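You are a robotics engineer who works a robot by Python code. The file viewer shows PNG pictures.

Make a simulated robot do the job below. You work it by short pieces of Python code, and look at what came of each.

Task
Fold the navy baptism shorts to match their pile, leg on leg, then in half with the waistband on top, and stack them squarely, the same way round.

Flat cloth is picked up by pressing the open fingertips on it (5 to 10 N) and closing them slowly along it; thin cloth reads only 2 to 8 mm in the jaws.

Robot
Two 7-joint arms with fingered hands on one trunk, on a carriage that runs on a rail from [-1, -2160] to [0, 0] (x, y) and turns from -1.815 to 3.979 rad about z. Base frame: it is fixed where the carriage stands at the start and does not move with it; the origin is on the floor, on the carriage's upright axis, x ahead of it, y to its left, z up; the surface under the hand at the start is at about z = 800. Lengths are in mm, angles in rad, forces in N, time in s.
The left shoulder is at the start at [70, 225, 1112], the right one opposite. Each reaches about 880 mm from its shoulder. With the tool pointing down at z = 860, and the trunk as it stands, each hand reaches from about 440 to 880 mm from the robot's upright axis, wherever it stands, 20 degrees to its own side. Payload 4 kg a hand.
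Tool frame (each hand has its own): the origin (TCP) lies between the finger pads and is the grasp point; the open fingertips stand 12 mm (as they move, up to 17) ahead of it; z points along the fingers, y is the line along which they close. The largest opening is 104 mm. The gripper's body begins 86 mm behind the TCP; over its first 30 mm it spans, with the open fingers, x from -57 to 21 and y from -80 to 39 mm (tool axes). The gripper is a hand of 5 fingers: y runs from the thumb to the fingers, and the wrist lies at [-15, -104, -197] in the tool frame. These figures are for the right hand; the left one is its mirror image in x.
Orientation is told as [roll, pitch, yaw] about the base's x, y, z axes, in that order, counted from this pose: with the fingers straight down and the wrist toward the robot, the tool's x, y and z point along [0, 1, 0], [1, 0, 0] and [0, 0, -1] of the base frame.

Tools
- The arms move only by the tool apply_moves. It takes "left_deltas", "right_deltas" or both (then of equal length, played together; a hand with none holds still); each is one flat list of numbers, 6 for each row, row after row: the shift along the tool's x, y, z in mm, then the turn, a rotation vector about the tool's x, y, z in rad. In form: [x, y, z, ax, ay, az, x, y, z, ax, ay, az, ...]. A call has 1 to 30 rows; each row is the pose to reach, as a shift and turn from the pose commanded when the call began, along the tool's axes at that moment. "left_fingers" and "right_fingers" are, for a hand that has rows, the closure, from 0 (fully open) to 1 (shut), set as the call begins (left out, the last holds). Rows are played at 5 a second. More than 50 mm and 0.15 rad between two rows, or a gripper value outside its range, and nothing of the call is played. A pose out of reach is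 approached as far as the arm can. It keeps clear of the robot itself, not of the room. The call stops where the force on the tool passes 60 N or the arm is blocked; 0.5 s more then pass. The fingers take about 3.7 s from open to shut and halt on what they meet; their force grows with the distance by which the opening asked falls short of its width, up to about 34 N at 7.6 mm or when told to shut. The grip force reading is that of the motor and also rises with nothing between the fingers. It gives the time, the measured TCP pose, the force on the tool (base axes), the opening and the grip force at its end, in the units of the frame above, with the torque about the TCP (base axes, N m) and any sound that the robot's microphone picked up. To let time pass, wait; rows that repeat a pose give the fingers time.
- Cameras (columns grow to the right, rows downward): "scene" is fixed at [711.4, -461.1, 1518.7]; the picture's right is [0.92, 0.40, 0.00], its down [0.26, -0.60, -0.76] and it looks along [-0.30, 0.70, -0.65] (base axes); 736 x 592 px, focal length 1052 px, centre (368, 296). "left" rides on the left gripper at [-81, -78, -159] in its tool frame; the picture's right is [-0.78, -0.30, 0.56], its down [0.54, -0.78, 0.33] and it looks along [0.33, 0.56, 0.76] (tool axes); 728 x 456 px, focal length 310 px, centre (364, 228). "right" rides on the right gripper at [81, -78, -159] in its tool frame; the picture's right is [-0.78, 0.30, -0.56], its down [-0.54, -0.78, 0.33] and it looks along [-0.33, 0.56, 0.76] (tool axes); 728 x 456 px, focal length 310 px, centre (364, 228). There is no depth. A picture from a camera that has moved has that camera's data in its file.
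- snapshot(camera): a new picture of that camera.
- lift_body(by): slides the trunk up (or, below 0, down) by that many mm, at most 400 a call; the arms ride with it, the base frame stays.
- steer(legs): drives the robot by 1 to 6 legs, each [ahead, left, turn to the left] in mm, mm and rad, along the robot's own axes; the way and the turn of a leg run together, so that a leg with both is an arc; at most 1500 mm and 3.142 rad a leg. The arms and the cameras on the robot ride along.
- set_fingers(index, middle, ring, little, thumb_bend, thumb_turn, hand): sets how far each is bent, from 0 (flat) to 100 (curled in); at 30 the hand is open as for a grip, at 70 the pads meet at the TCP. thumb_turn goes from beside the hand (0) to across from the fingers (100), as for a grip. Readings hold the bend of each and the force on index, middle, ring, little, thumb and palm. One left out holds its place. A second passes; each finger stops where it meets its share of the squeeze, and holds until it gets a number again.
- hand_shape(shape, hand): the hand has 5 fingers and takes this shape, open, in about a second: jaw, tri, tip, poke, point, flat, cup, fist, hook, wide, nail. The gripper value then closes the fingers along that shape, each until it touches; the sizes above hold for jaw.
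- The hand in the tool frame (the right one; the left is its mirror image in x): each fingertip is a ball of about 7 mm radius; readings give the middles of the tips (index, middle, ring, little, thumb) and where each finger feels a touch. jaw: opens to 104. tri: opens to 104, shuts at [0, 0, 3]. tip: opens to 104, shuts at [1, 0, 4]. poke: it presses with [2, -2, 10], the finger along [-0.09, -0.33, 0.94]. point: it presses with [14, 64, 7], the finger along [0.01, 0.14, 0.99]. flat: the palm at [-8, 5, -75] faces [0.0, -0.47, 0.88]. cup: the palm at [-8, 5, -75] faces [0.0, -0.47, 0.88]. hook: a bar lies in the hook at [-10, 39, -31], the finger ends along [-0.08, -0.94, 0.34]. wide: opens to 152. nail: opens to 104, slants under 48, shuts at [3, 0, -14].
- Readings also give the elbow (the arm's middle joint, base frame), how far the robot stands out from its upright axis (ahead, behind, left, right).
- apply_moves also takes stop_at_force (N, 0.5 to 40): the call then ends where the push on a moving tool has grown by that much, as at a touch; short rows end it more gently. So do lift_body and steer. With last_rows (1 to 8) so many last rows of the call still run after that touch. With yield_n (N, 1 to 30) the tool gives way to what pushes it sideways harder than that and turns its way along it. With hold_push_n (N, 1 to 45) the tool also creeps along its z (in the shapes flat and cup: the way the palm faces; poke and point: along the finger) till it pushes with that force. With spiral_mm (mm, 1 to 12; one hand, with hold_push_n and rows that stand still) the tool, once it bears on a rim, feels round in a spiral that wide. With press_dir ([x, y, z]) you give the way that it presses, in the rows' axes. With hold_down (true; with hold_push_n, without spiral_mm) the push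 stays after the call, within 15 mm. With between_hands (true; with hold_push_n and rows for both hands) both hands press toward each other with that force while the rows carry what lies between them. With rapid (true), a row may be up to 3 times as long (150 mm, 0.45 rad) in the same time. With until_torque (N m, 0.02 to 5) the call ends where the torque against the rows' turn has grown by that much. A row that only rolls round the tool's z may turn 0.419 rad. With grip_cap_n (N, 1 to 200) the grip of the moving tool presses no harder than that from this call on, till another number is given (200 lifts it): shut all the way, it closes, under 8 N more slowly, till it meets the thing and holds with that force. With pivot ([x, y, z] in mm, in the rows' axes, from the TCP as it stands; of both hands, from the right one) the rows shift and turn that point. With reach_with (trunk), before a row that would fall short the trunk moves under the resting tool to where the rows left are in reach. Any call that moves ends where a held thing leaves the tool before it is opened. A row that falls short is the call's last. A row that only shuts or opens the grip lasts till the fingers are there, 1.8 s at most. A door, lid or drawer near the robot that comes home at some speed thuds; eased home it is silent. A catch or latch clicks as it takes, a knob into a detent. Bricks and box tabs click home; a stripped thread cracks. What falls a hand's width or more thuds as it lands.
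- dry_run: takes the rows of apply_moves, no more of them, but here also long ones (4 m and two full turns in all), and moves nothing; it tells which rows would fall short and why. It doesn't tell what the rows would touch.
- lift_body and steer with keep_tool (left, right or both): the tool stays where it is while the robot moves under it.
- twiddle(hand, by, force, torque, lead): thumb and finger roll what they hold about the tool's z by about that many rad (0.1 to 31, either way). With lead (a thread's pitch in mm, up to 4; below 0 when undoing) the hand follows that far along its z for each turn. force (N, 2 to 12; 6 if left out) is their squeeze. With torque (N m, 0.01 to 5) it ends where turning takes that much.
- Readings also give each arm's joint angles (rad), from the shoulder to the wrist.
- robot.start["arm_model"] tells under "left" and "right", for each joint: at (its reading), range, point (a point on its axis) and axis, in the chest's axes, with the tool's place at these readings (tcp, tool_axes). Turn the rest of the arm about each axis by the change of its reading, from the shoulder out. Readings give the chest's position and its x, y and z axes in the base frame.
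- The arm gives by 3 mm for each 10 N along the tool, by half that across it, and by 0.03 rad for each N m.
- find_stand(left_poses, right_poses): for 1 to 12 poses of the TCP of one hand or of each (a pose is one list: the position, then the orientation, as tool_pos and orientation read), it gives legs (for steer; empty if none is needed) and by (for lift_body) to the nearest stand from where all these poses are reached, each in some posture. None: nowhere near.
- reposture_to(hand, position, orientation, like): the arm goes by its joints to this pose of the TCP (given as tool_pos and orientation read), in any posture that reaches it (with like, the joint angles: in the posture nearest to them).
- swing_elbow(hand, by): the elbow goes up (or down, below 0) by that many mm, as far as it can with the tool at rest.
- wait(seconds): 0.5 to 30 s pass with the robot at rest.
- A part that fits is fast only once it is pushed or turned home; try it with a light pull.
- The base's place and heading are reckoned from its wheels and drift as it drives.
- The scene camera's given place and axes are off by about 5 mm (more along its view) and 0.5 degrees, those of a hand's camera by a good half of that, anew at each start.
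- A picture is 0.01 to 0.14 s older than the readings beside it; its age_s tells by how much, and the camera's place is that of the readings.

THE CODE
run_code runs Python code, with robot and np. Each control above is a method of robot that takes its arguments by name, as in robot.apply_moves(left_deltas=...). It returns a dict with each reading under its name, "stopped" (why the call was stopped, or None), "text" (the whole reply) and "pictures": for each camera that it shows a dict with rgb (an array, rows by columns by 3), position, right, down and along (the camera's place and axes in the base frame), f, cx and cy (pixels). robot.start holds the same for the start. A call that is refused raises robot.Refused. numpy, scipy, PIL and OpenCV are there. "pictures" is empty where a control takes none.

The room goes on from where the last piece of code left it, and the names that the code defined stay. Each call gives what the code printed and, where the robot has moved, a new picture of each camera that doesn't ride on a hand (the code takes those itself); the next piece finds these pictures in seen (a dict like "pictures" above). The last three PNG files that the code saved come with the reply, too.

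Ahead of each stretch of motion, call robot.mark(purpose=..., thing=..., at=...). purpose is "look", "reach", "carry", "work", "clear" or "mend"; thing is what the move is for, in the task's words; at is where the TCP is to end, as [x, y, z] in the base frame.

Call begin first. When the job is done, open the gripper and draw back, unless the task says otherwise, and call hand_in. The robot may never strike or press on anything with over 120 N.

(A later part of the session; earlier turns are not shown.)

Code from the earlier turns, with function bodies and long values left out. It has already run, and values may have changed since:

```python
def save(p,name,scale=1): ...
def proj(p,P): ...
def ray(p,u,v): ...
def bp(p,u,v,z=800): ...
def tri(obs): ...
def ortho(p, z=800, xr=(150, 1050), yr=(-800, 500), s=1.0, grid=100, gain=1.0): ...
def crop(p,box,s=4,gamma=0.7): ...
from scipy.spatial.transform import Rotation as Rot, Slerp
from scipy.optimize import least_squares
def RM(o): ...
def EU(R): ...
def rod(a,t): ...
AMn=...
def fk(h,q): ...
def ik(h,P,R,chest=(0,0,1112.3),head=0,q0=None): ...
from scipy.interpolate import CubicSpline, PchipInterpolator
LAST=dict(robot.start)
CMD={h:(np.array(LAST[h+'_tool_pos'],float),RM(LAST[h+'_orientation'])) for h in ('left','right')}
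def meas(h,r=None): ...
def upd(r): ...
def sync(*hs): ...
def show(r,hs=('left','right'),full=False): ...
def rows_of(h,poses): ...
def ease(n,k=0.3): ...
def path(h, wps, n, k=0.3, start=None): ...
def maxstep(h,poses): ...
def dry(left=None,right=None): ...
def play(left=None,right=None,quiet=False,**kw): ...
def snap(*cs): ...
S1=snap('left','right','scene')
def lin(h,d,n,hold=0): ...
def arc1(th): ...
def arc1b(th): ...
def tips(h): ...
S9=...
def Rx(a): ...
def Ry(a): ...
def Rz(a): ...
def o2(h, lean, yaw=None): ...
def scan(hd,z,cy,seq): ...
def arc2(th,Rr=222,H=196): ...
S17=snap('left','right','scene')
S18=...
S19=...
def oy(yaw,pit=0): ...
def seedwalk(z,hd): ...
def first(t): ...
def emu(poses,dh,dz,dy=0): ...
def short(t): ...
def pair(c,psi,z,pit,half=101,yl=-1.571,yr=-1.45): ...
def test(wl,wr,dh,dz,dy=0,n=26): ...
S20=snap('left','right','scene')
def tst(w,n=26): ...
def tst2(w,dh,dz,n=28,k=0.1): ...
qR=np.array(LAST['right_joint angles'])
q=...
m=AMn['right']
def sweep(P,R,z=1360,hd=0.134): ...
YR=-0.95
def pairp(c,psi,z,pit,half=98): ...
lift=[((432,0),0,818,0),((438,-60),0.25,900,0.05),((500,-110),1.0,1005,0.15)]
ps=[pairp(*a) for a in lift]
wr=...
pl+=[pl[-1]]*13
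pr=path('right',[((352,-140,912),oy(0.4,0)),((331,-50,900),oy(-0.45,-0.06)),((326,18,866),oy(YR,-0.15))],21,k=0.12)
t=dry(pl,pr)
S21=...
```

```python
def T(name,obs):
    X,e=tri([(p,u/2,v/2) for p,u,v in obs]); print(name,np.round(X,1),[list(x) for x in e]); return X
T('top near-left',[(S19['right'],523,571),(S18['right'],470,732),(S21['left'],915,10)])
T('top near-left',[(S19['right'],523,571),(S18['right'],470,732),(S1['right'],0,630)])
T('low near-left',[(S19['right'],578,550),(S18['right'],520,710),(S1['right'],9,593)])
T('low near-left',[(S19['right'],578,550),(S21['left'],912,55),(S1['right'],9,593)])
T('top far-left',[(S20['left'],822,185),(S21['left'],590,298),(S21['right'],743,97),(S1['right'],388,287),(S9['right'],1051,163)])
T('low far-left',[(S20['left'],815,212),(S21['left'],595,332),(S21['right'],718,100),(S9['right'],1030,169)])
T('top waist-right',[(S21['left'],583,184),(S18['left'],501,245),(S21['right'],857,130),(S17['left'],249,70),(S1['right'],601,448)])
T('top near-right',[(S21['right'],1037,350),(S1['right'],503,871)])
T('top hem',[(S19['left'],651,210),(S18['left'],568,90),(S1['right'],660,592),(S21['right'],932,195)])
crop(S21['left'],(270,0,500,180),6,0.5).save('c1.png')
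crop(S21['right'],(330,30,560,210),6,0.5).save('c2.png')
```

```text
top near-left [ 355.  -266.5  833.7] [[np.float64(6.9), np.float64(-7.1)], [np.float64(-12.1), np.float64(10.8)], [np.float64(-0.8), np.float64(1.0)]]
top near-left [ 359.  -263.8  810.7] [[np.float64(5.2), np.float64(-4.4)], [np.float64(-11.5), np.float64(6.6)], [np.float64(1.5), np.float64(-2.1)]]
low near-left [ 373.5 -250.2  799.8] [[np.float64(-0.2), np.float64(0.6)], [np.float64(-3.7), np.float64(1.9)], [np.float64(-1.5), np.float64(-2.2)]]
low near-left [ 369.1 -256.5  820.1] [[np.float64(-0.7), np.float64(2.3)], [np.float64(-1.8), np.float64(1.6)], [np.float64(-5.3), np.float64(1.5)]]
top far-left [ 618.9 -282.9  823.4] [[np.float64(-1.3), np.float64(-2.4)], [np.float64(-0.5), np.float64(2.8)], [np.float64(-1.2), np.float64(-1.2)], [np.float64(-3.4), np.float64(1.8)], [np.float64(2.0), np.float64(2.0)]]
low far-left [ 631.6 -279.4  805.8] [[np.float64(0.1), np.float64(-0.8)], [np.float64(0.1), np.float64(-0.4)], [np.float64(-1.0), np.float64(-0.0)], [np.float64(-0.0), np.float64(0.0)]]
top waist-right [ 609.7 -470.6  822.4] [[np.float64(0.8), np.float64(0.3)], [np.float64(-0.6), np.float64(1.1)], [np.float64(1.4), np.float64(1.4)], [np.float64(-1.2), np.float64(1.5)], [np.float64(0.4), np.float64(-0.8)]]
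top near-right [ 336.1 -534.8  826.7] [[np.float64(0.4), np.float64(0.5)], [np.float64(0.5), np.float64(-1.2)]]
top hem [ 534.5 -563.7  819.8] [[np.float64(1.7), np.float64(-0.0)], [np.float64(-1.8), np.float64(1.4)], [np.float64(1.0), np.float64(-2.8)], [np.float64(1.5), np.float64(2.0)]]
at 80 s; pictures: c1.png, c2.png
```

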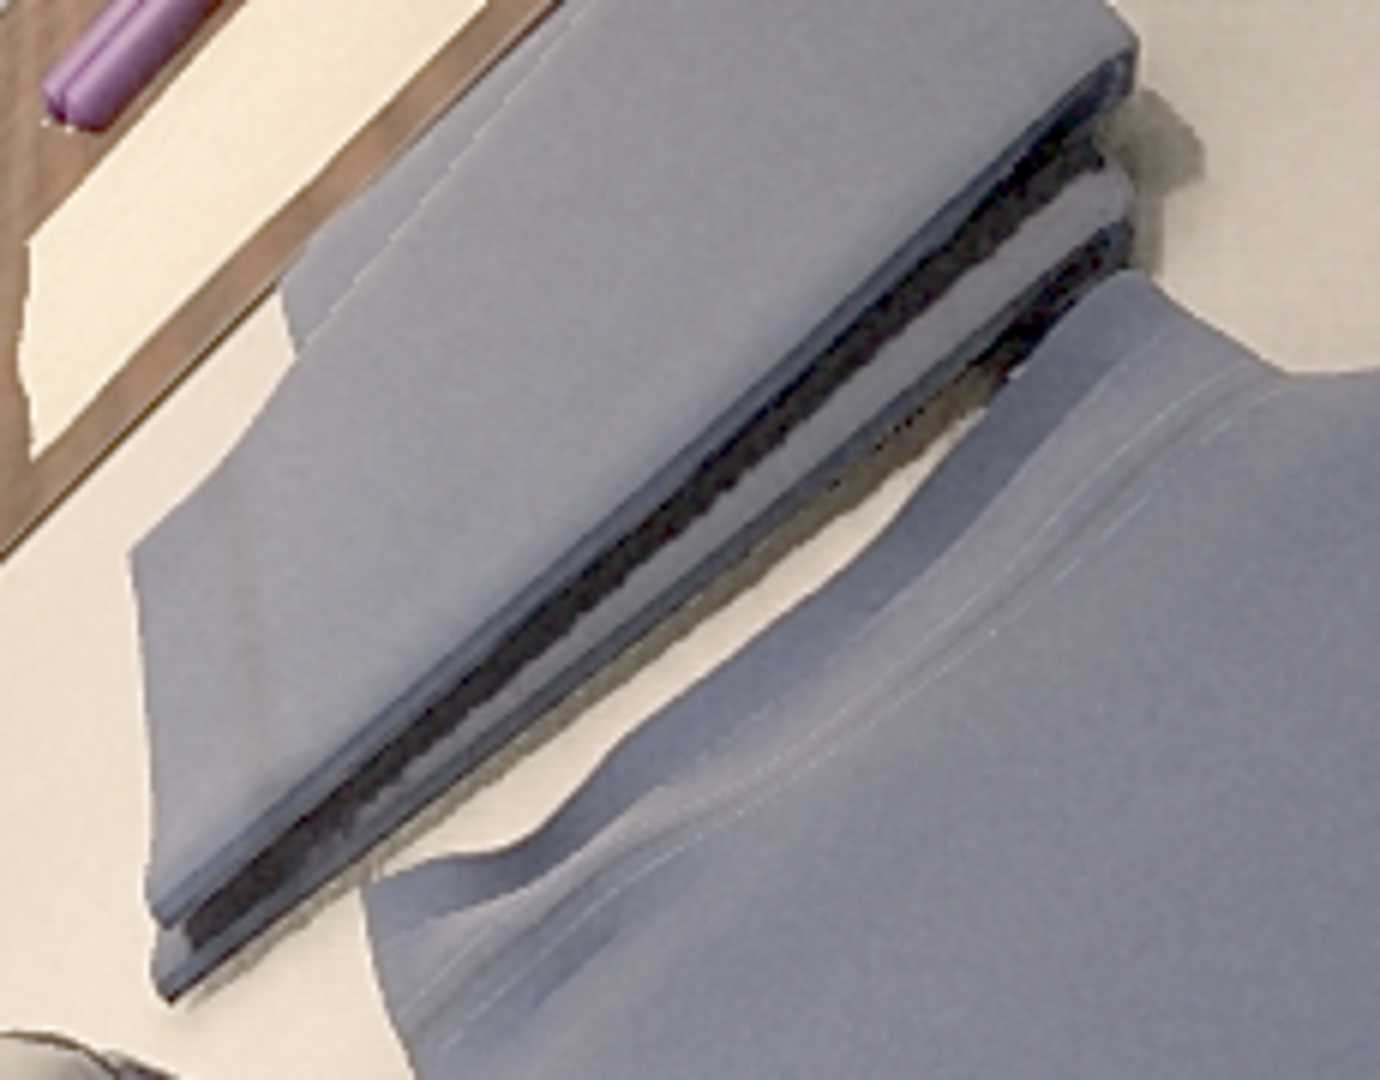

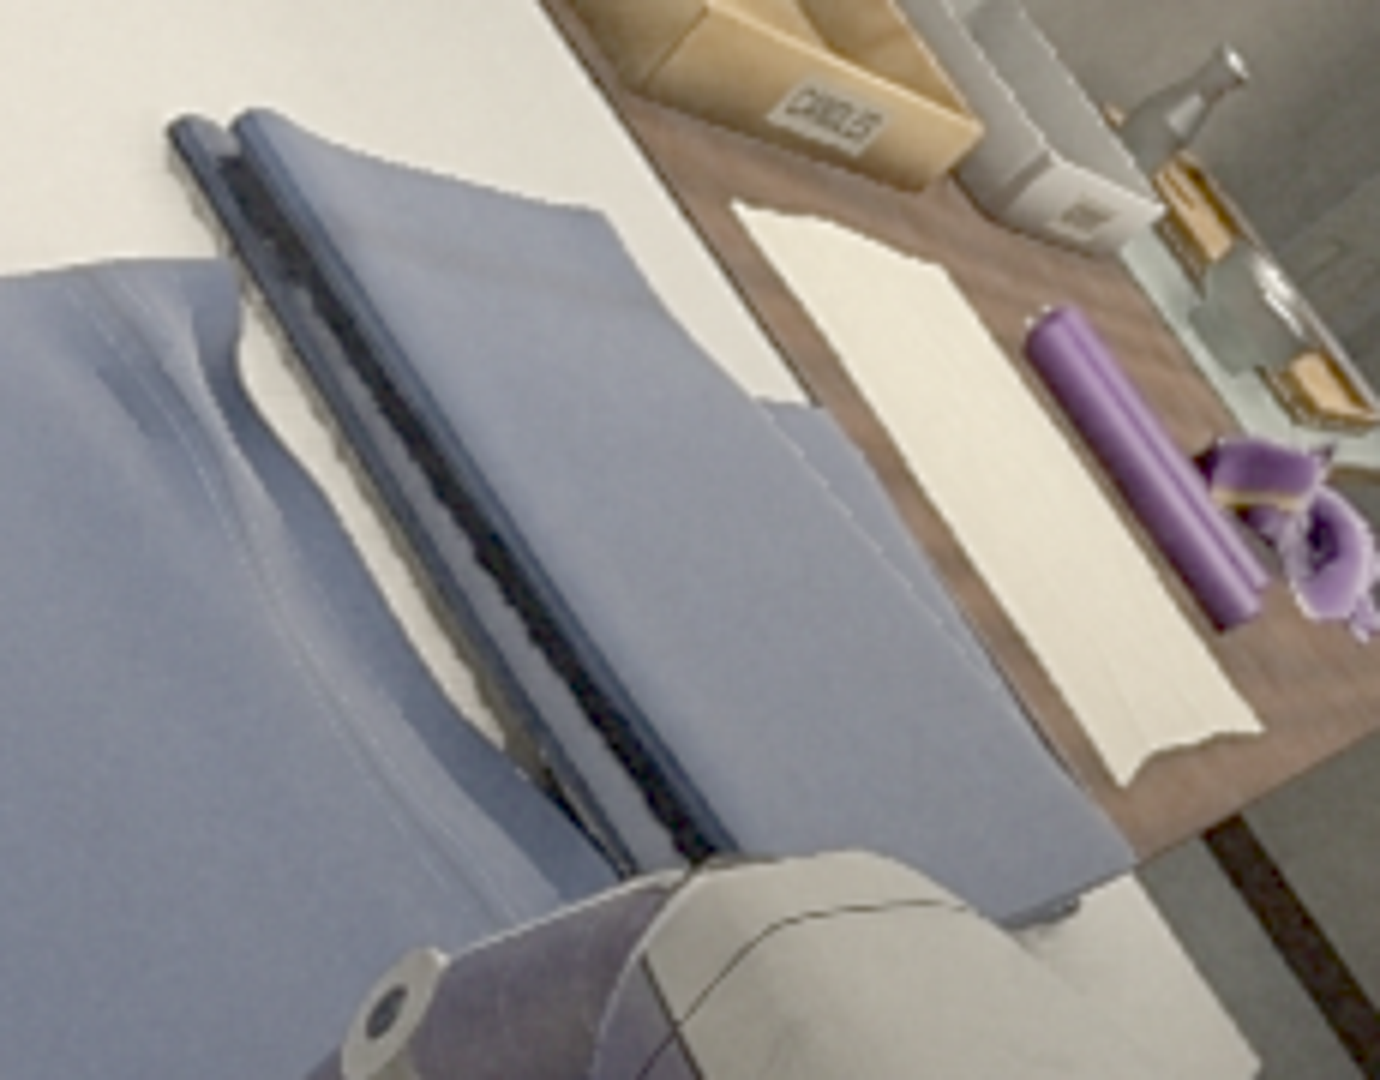

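```python
robot.mark(purpose='reach',thing='fold edge of the folded navy shorts',at=[326,17,816])
pl=path('left',[((529,11,822),oy(-1.571,-0.15))],4); pr=path('right',[((326,17,822),oy(YR,-0.15))],4)
t=dry(pl,pr); print(first(t))
if t.startswith('every row'):
    r=play(pl,pr)
    r=play([CMD['left']]*6,[CMD['right']]*6,hold_push_n=7,quiet=True); show(r,full=True)
    print(tips('left'),tips('right'))
    S22=snap('left','right','scene')
    crop(S22['right'],(220,150,520,456),4,0.45).save('c1.png')
    crop(S22['left'],(250,150,550,456),4,0.45).save('c2.png')
```

```text
every row is in reach
stopped: None | clock 80.9 | chest [0.1, -0.1, 1360.5] [-0.8, 2.4, 0.134]
  left [528.5, 10.7, 821.6] [0.0, -0.152, -1.572] F [0.0, 0.5, -0.1] open 46.6 grip 0.0 ff [0.0, 0.0, 0.0, 0.1, 0.0, 0.1]
     q [0.873, 0.127, -1.407, 0.784, 1.916, -0.857, -1.499] elbow [297.0, 290.0, 1145.0]
  right [326.5, 16.9, 821.6] [0.0, -0.155, -0.946] F [-0.1, 0.2, 0.5] open 48.5 grip 0.0 ff [0.0, 0.0, 0.0, 0.1, 0.0, 0.0]
     q [0.068, -0.023, -1.098, 1.511, -0.653, -1.984, 2.023] elbow [127.0, -184.0, 1022.0]
  >> left joints allow a turn about the tool's z of: [0.349, -0.524]
  >> right joints allow a turn about the tool's z of: [0.175, -5.76]
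stopped: None | clock 82.5 | chest [-1.9, 0.1, 1360.6] [-0.8, 2.4, 0.134]
  left [529.2, 9.7, 816.4] [0.002, -0.148, -1.573] F [-1.0, 1.9, 7.7] open 47.7 grip 0.0 ff [0.0, 0.0, 0.0, 0.0, 6.7, 0.0]
     q [0.867, 0.103, -1.398, 0.74, 1.916, -0.862, -1.525] elbow [297.0, 282.0, 1143.0]
     tips [[-6.4, 31.0, 3.3], [10.9, 29.4, 3.2], [27.2, 31.5, 0.2], [43.2, 33.1, -12.3], [-0.3, -31.8, 3.0]] bend [52.0, 52.0, 52.0, 52.0, 51.0, 100.0]
  right [326.4, 17.6, 816.9] [0.005, -0.15, -0.946] F [-0.3, 0.3, 8.5] open 44.8 grip 0.1 ff [0.0, 0.0, 0.0, 0.1, 6.9, 0.0]
     q [0.066, -0.024, -1.091, 1.499, -0.649, -1.963, 2.032] elbow [127.0, -184.0, 1022.0]
     tips [[5.9, 29.8, 4.7], [-10.7, 31.6, 3.9], [-26.9, 31.1, 0.2], [-41.9, 33.0, -11.6], [-0.2, -31.0, 2.5]] bend [52.0, 52.0, 52.0, 52.0, 53.0, 100.0]
  >> left_touch: [-, -, -, -, [-4.4, -35.2, 12.2]]
  >> right_touch: [-, -, -, -, [4.1, -34.3, 11.8]]
  >> left joints allow a turn about the tool's z of: [0.349, -0.524]
  >> right joints allow a turn about the tool's z of: [0.175, -2.967]
[[522.7 -21.4 817.7]
 [540.  -19.9 817.6]
 [556.3 -21.5 820.9]
 [572.3 -21.3 833.5]
 [529.   40.7 808.7]] [[348.8  -3.4 816.7]
 [336.4 -14.5 817.7]
 [322.6 -23.1 821.2]
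 [310.5 -32.  833.1]
 [308.5  42.  809.8]]
at 82 s; pictures: scene, c1.png, c2.png
```

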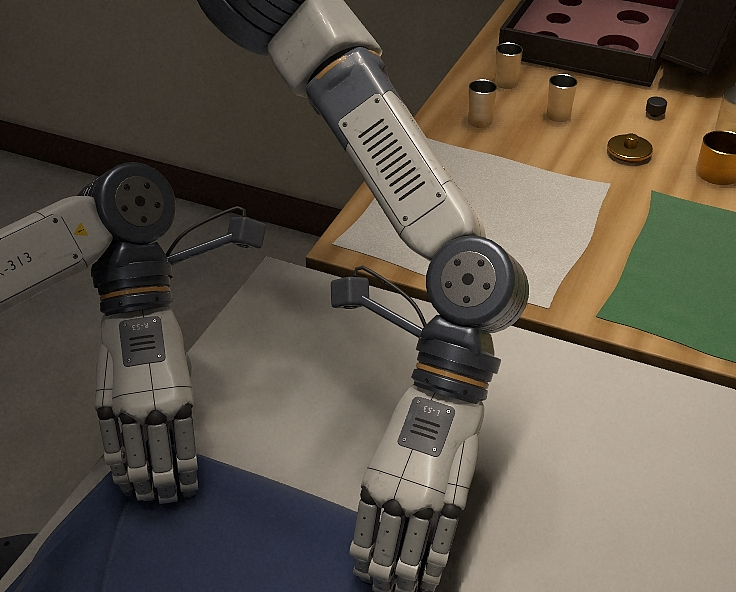

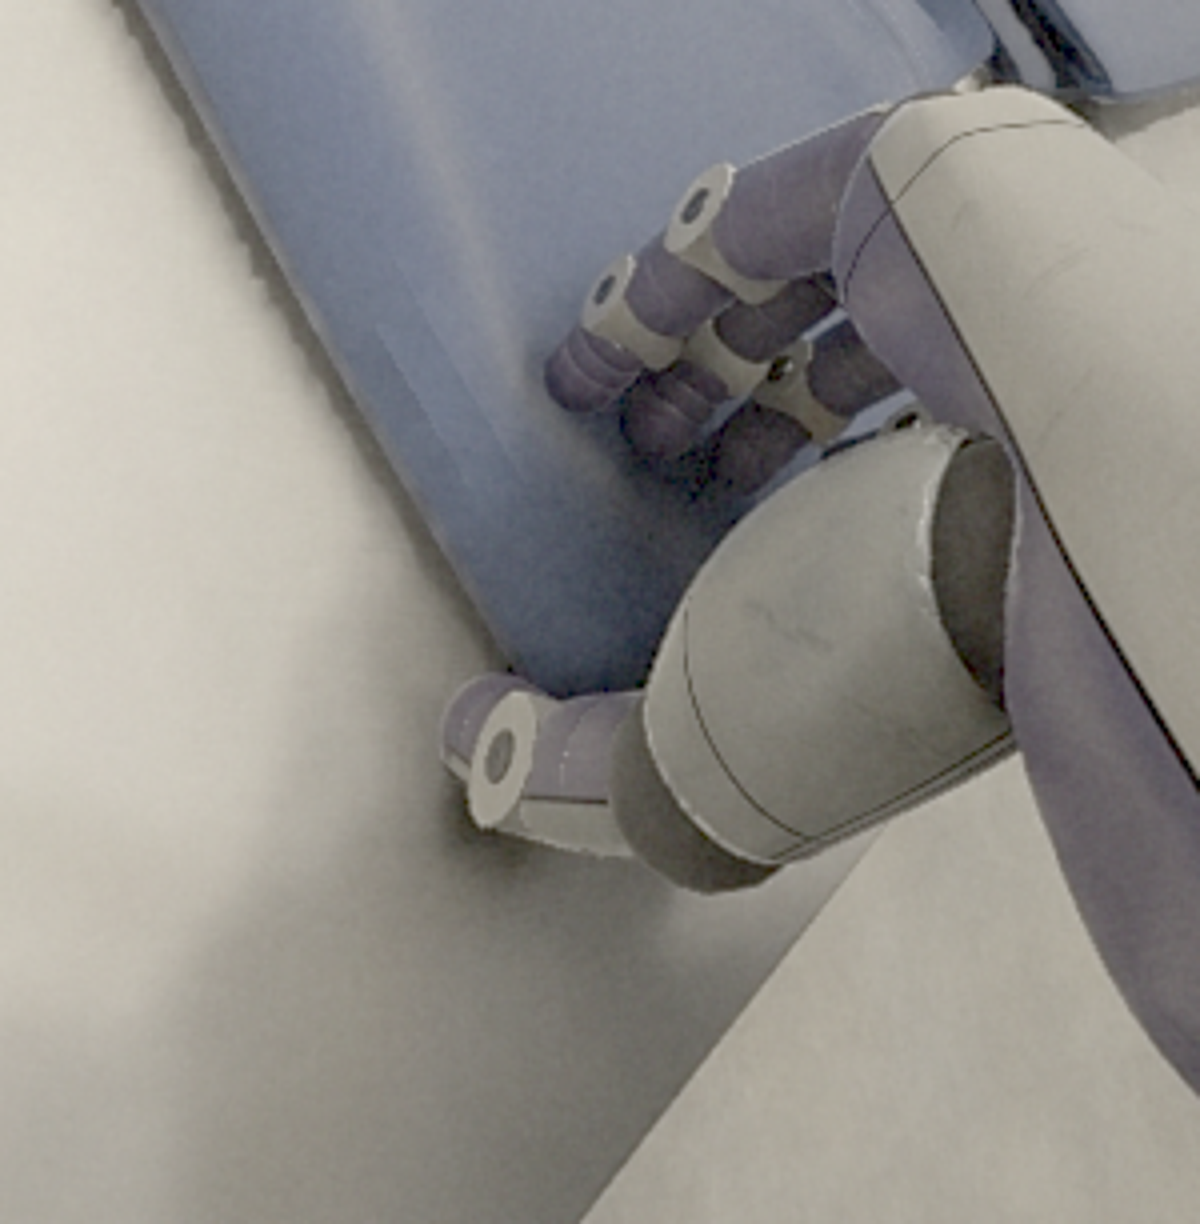

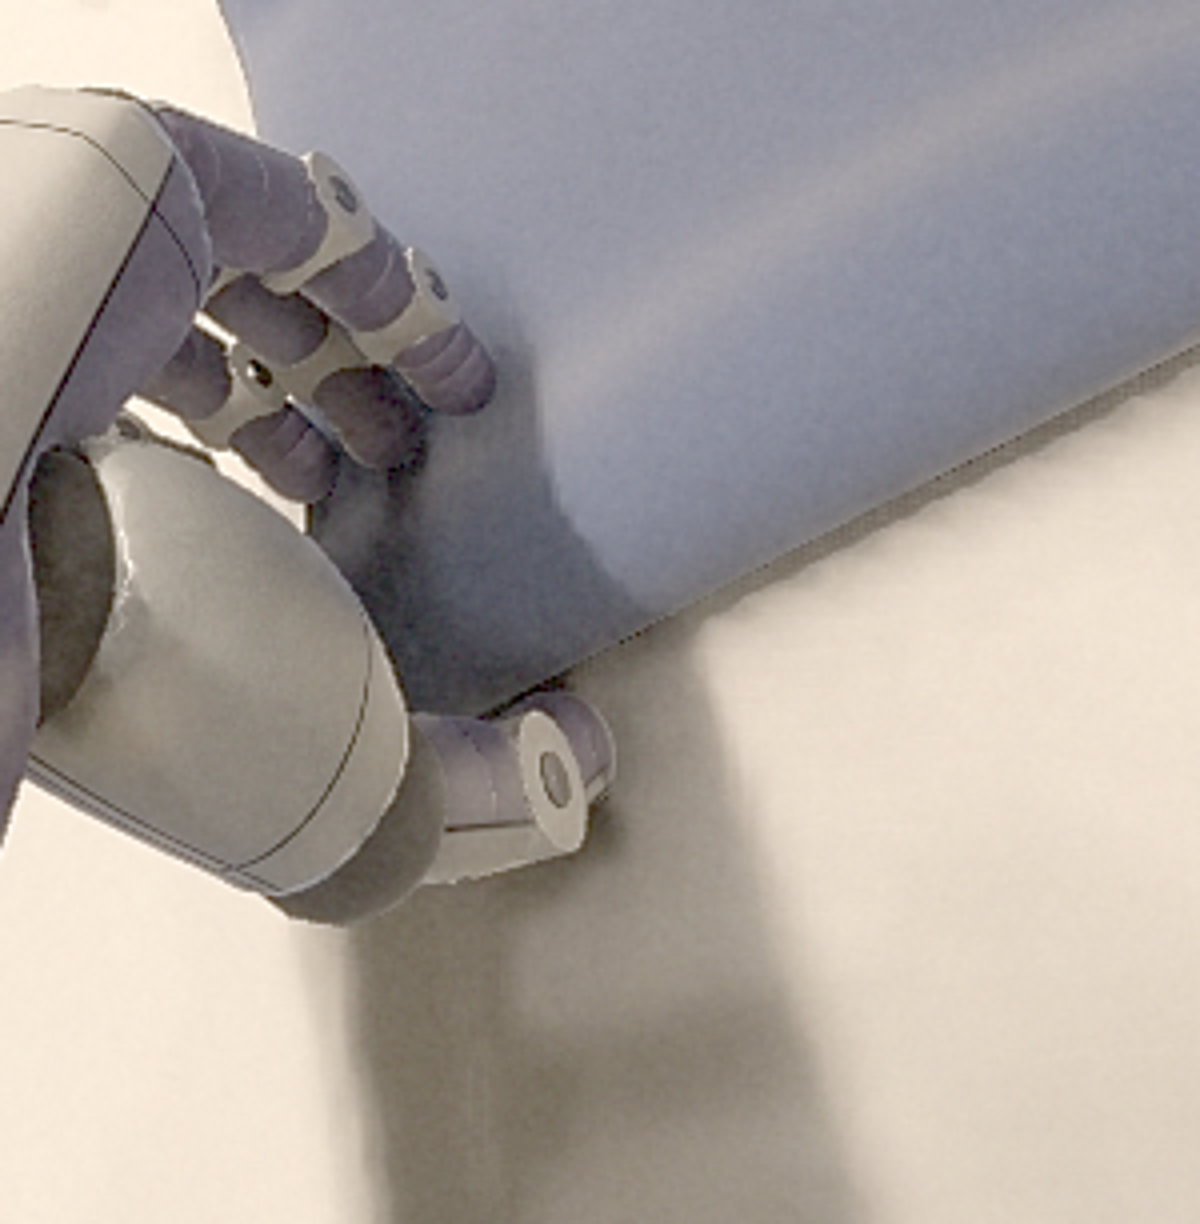

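```python
robot.mark(purpose='reach',thing='fold edge of the folded navy shorts: pinch all layers',at=[334,4,818])
r=play(lin('left',(0,-16,0),8,3),lin('right',(7,-14,0),8,3),hold_push_n=6,left_fingers=1.0,right_fingers=1.0,grip_cap_n=26,quiet=True); show(r,full=True)
print(tips('left'),tips('right'))
S23=snap('left','right','scene')
crop(S23['right'],(180,100,500,420),4,0.45).save('c1.png')
crop(S23['left'],(250,130,570,450),4,0.45).save('c2.png')
```

```text
stopped: None | clock 85.3 | chest [-1.4, 0.2, 1360.5] [-0.8, 2.4, 0.134]
  left [529.2, -7.4, 819.2] [0.003, -0.159, -1.574] F [-0.9, 0.2, 7.6] open 1.9 grip 25.9 ff [0.0, 0.1, 0.0, 0.1, 0.0, 0.1]
     q [0.866, 0.073, -1.393, 0.728, 1.908, -0.853, -1.513] elbow [299.0, 272.0, 1143.0]
     tips [[-6.3, 4.5, 4.0], [11.0, 4.3, 4.0], [28.0, 0.4, 1.1], [42.4, 2.2, -11.8], [-3.2, -14.8, 2.0]] bend [70.0, 71.0, 71.0, 72.0, 62.0, 100.0]
  right [334.2, 3.3, 817.6] [0.005, -0.157, -0.946] F [1.5, 1.5, 5.4] open 4.1 grip 25.5 ff [0.0, 0.0, 0.1, 0.0, 0.0, 0.1]
     q [0.066, 0.009, -1.077, 1.529, -0.648, -1.958, 2.014] elbow [128.0, -196.0, 1022.0]
     tips [[6.9, 12.6, 3.9], [-12.6, 10.4, 3.9], [-27.8, 5.7, -0.2], [-42.9, 7.0, -11.4], [1.7, -6.3, 3.4]] bend [66.0, 68.0, 70.0, 70.0, 70.0, 100.0]
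  >> left joints allow a turn about the tool's z of: [0.349, -0.349]
  >> right joints allow a turn about the tool's z of: [0.175, -2.967]
[[522.9 -12.5 815.9]
 [540.2 -12.3 816. ]
 [557.2  -8.  818.3]
 [571.6  -7.8 831.3]
 [526.1   6.9 814.9]] [[347.4  -3.2 815.8]
 [330.4 -12.9 815.3]
 [314.9 -17.5 818.6]
 [302.4 -26.  829.7]
 [332.3   8.9 813.3]]
at 85 s; pictures: scene, c1.png, c2.png
```

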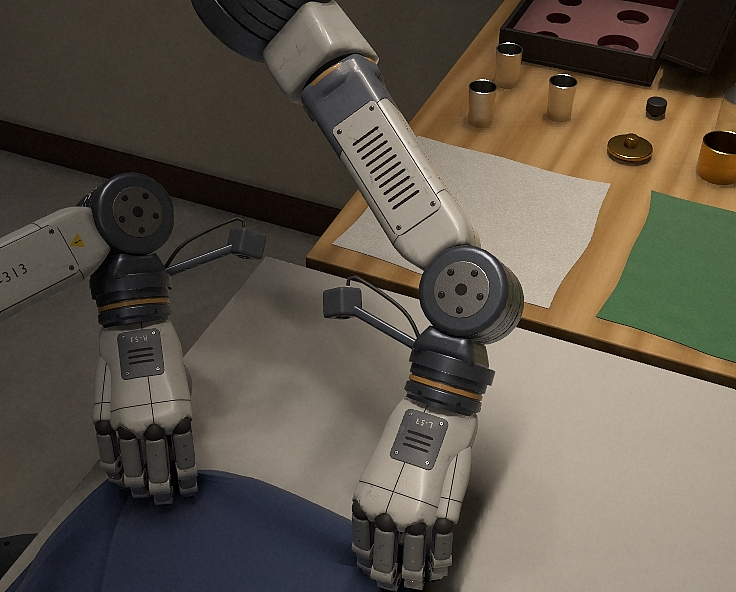

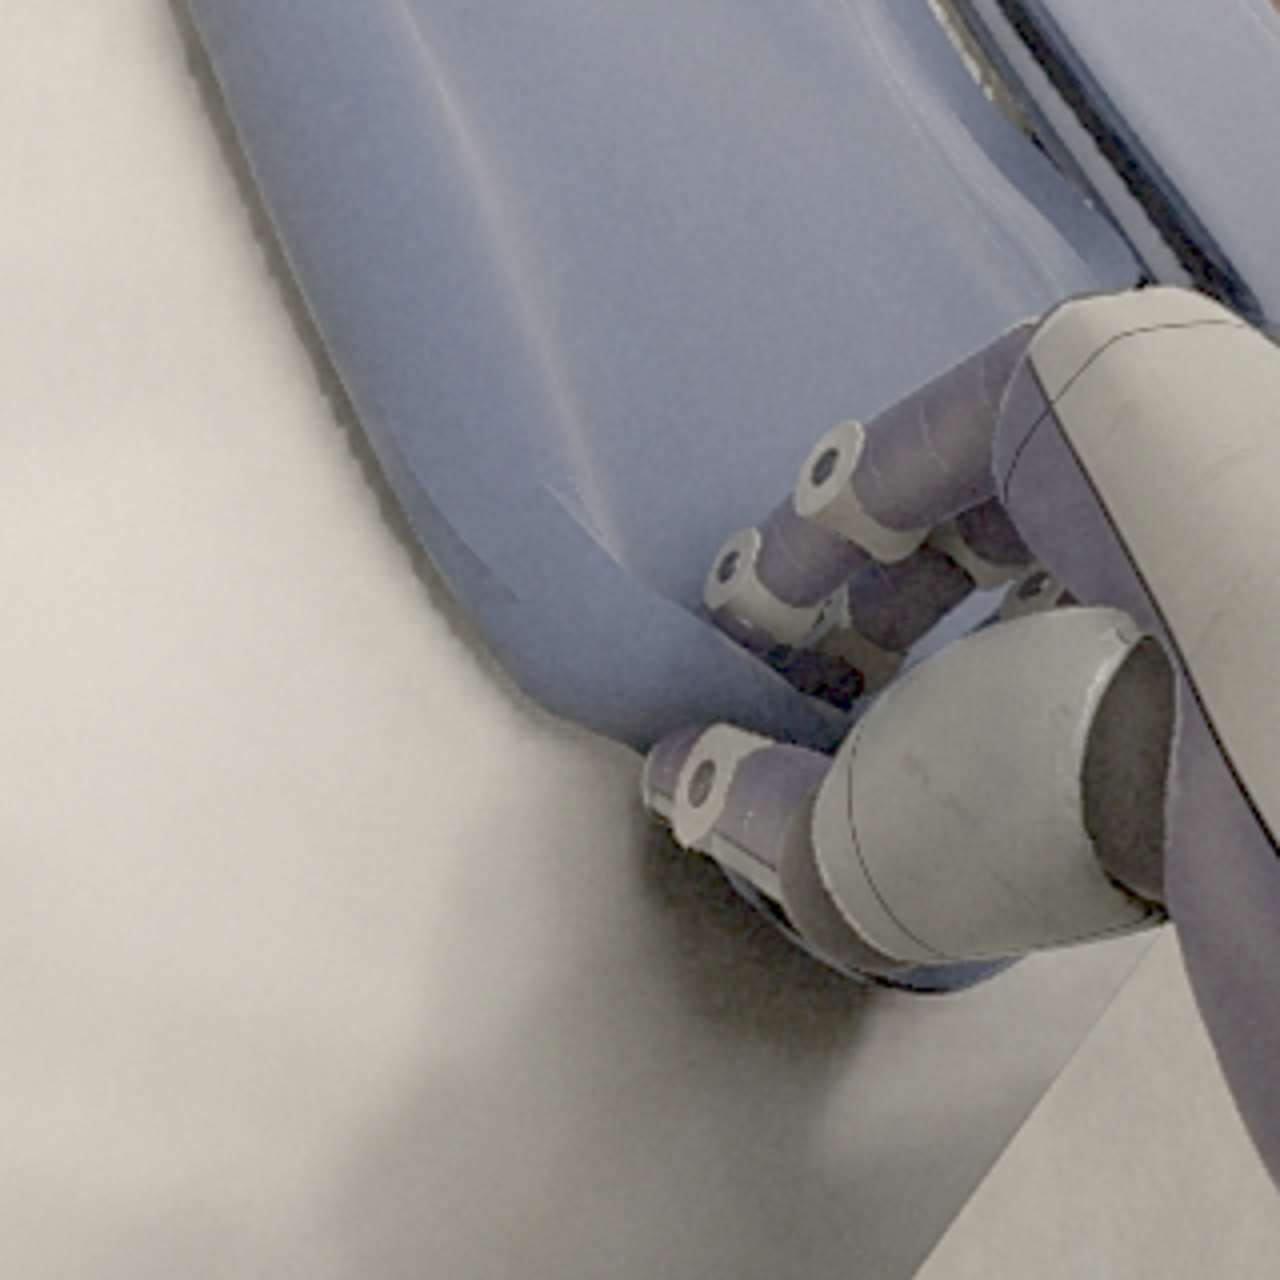

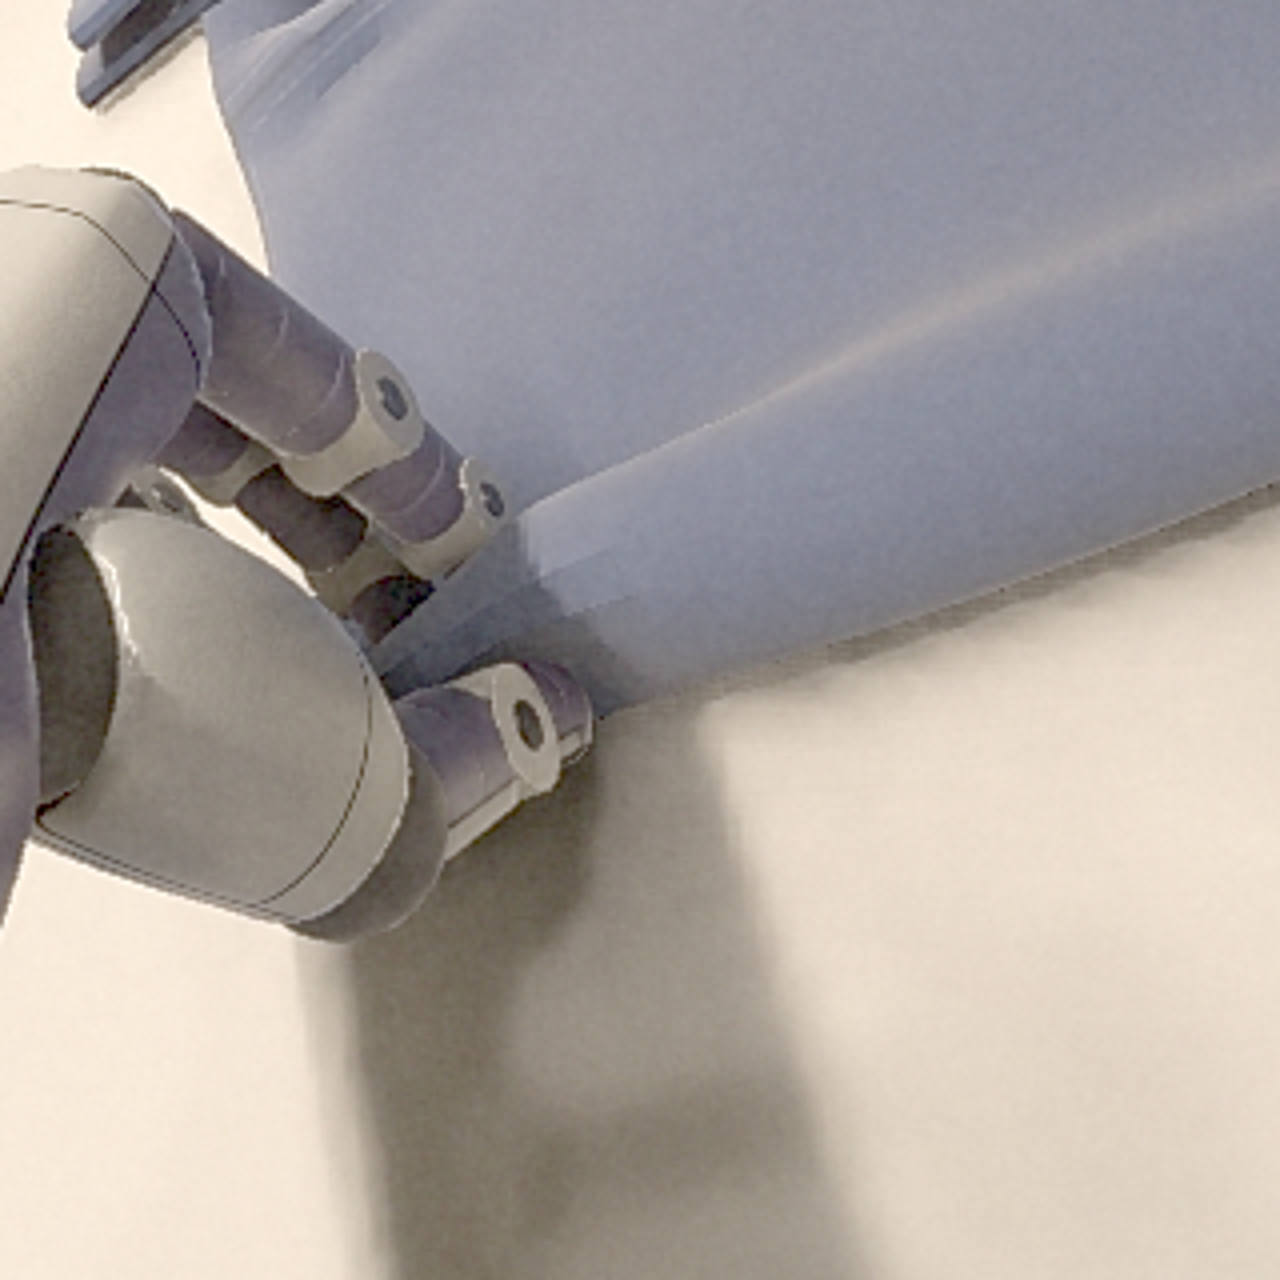

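```python
robot.mark(purpose='carry',thing='folded navy shorts to their pile',at=[370,-500,845])
r=upd(robot.lift_body(by=80)); sync(); show(r,full=True)
S24=snap('left','right','scene')
save(S24['right'],'s24_right.png',2); save(S24['left'],'s24_left.png',2)
```

```text
stopped: None | clock 86.9 | chest [0.5, -0.1, 1440.1] [-0.8, 2.4, 0.134]
  left [528.9, -6.2, 894.1] [0.0, -0.152, -1.573] F [-1.2, 0.0, -1.1] open 0.0 grip 26.2 ff [0.0, 0.1, 0.0, 0.0, 0.0, 0.0]
     q [0.862, 0.072, -1.396, 0.719, 1.908, -0.852, -1.518] elbow [298.0, 270.0, 1221.0]
     tips [[-6.4, 5.5, 4.5], [12.7, 0.9, 5.6], [27.8, 0.5, 0.3], [42.4, 2.2, -11.8], [-4.3, -14.9, 2.9]] bend [68.0, 71.0, 72.0, 72.0, 65.0, 99.0]
  right [334.3, 2.4, 894.3] [0.002, -0.154, -0.946] F [0.8, -0.2, -0.4] open 4.1 grip 25.7 ff [0.1, 0.0, 0.0, 0.0, 0.0, 0.1]
     q [0.063, 0.01, -1.075, 1.524, -0.646, -1.953, 2.016] elbow [128.0, -196.0, 1101.0]
     tips [[6.0, 13.6, 3.6], [-12.6, 10.4, 3.9], [-27.8, 5.7, -0.2], [-42.9, 7.0, -11.4], [2.7, -6.2, 1.7]] bend [65.0, 68.0, 70.0, 70.0, 70.0, 100.0]
at 87 s; pictures: scene, s24_right.png, s24_left.png
```

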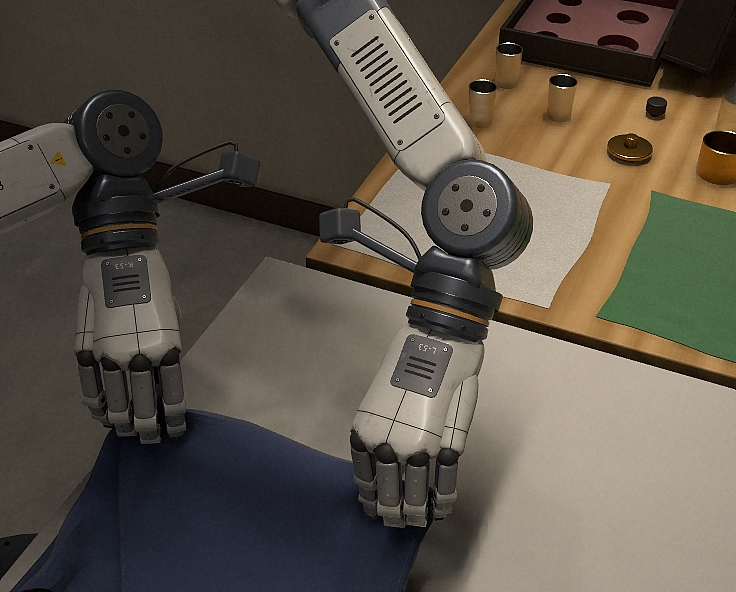

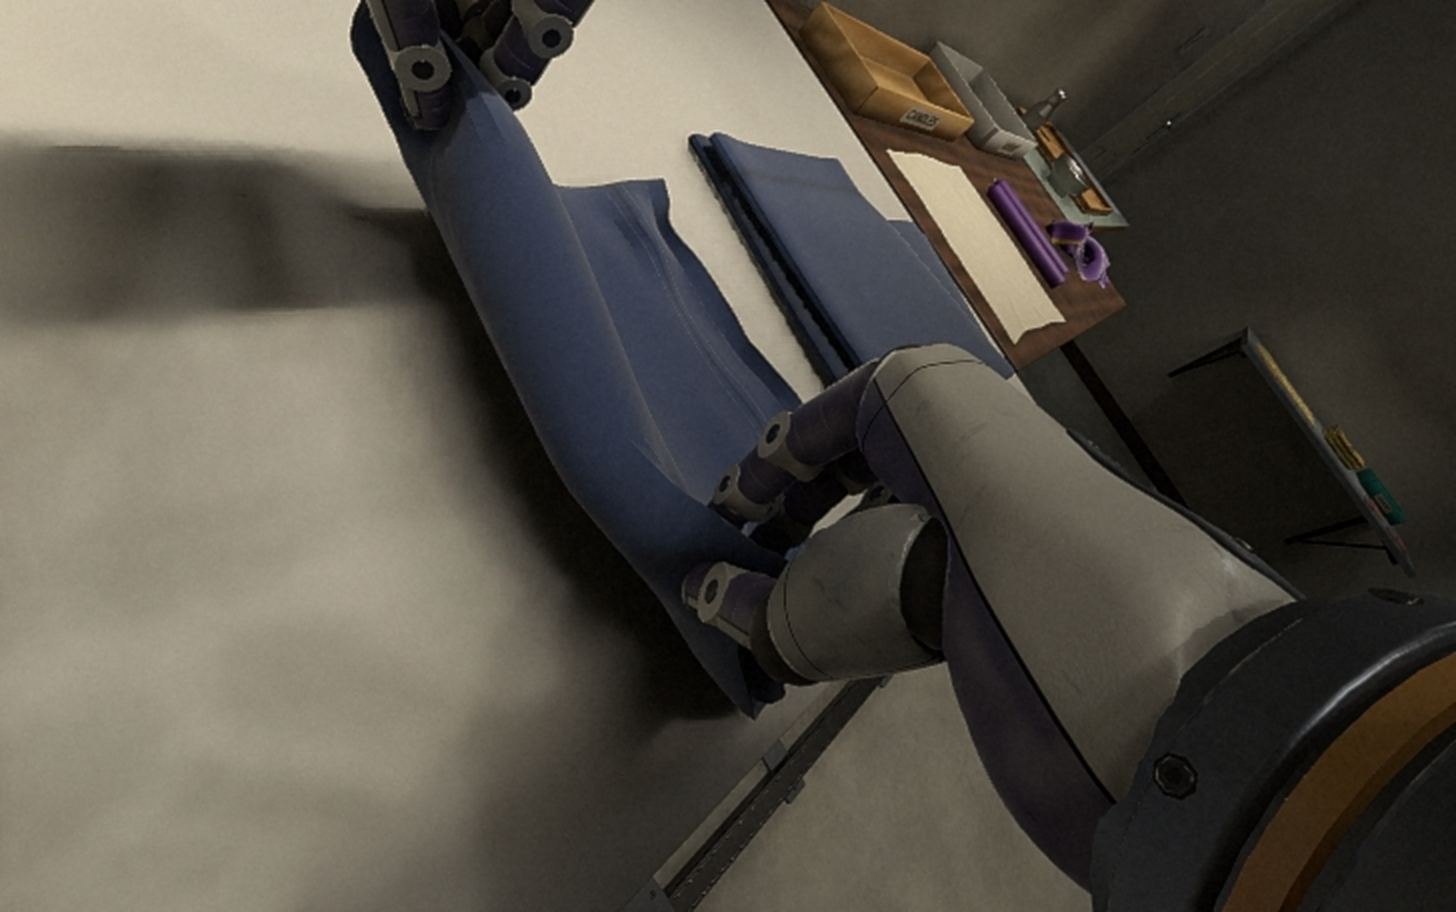

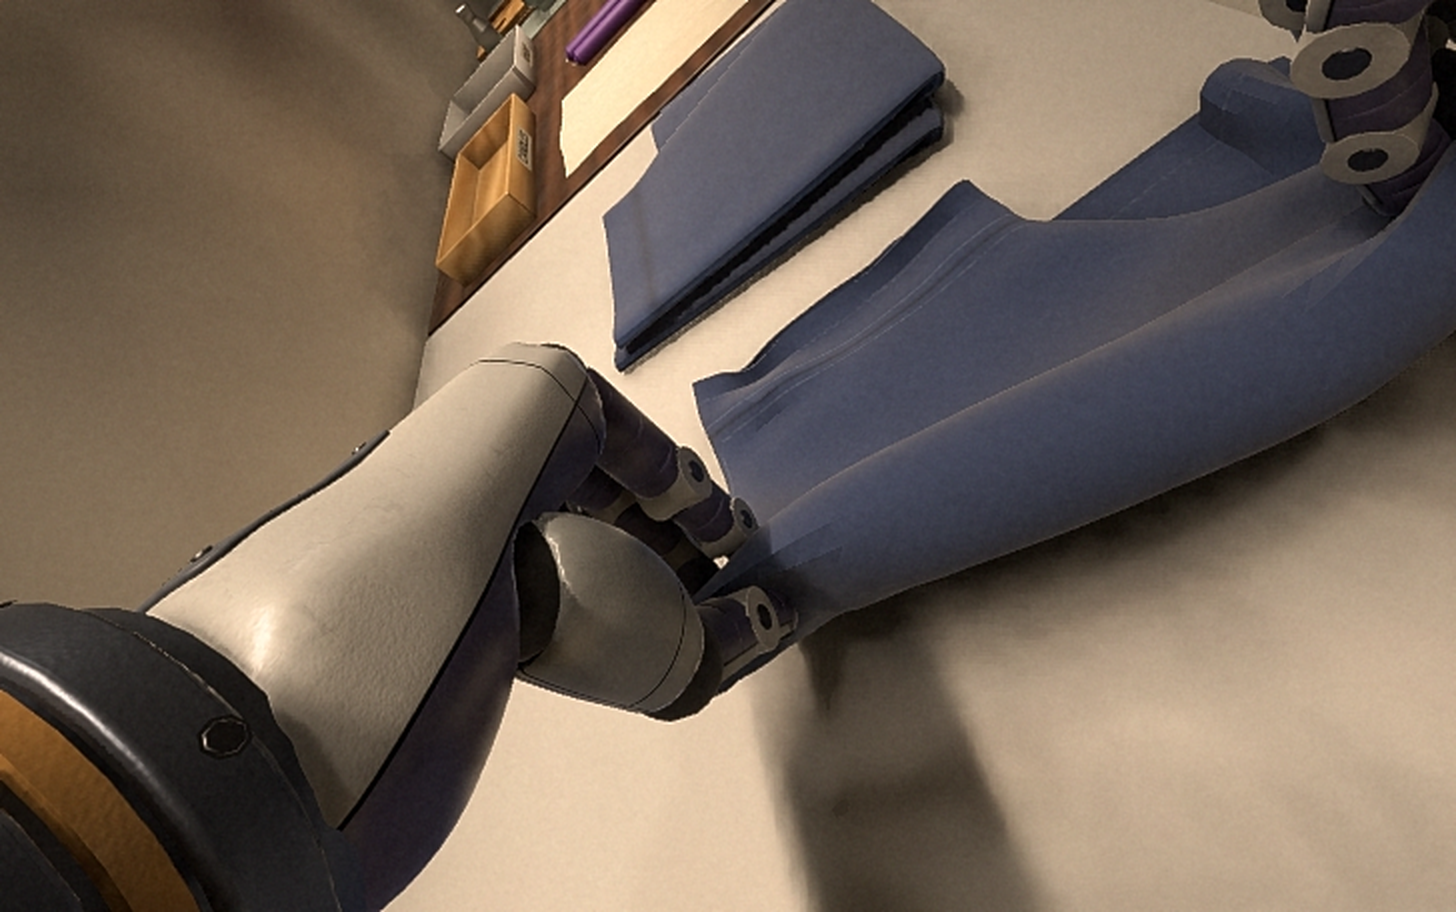

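```python
G={h:(CMD[h][0].copy(),CMD[h][1].copy()) for h in CMD}; C0=(G['left'][0]+G['right'][0])/2
def rig(c,psi,tilt=0):
    A=rod(np.array([np.cos(psi),np.sin(psi),0]),tilt)@Rz(psi)
    return {h:(np.array(c,float)+A@(G[h][0]-C0),A@G[h][1]) for h in G}
def rigpath(states,n,k=0.3):
    S=np.array([list(s[0])+[s[1],s[2]] for s in states],float)
    d=np.r_[0,np.cumsum(np.maximum(np.linalg.norm(np.diff(S[:,:3],axis=0),axis=1),150*abs(np.diff(S[:,3]))))]; d/=d[-1]
    f=PchipInterpolator(d,S); out=[rig(v[:3],v[3],v[4]) for v in f(np.clip(ease(n,k),0,1))]
    return [o['left'] for o in out],[o['right'] for o in out]
print(C0)
ST=[(C0,0,0),((436,-55,985),0.15,0.05),((455,-85,1050),0.5,0.1),((500,-110,1082),1.0,0.15)]
pl,pr=rigpath(ST,16)
t=dry(pl,pr); print(t,maxstep('right',pr),maxstep('left',pl))
if t.startswith('every row'):
    r=play(pl,pr,quiet=True); show(r,full=True)
    S25=snap('left','right','scene')
    save(S25['right'],'s25_right.png',2); save(S25['left'],'s25_left.png',2)
```

```text
[431.6  -1.9 894.2]
every row is in reach
left fingertips at the last pose, as now bent (base frame): [[557.0, -38.0, 1077.0], [564.0, -20.0, 1077.0], [571.0, -7.0, 1082.0], [580.0, 4.0, 1094.0], [541.0, -26.0, 1079.0]]
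right fingertips at the last pose, as now bent (base frame): [[456.0, -184.0, 1080.0], [455.0, -202.0, 1078.0], [450.0, -218.0, 1080.0], [452.0, -234.0, 1091.0], [436.0, -189.0, 1081.0]] (np.float64(27.44386815952234), 0.1254732400045293) (np.float64(19.777810201253825), 0.12547324000452934)
stopped: None | clock 90.6 | chest [0.5, -0.2, 1439.8] [-0.8, 2.4, 0.134]
  left [556.8, -30.8, 1081.4] [0.002, -0.004, -0.567] F [-0.7, -0.5, -1.8] open 0.0 grip 26.0 ff [0.0, 0.0, 0.0, 0.0, 0.1, 0.0]
     q [1.22, 0.222, -1.606, 1.534, 0.77, -0.956, 0.813] elbow [346.0, 328.0, 1324.0]
     tips [[-6.4, 5.5, 4.5], [12.7, 1.9, 4.8], [27.6, 0.3, 1.7], [42.4, 2.2, -11.8], [-2.0, -15.4, 3.2]] bend [68.0, 71.0, 71.0, 72.0, 65.0, 100.0]
  right [443.3, -190.7, 1082.0] [0.091, -0.026, 0.045] F [0.3, 0.5, -1.1] open 3.7 grip 25.7 ff [0.0, 0.0, 0.0, 0.0, 0.0, 0.0]
     q [-0.108, 0.838, -0.286, 2.361, 0.333, -1.309, 0.869] elbow [125.0, -462.0, 1207.0]
     tips [[6.0, 13.6, 3.6], [-11.2, 8.9, 3.0], [-28.3, 4.8, -0.3], [-42.9, 7.0, -11.4], [5.2, -6.0, 1.6]] bend [65.0, 69.0, 71.0, 70.0, 70.0, 100.0]
  >> left joints allow a turn about the tool's z of: [1.745, -1.745]
  >> right joints allow a turn about the tool's z of: [0.873, -4.189]
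at 91 s; pictures: scene, s25_right.png, s25_left.png
```

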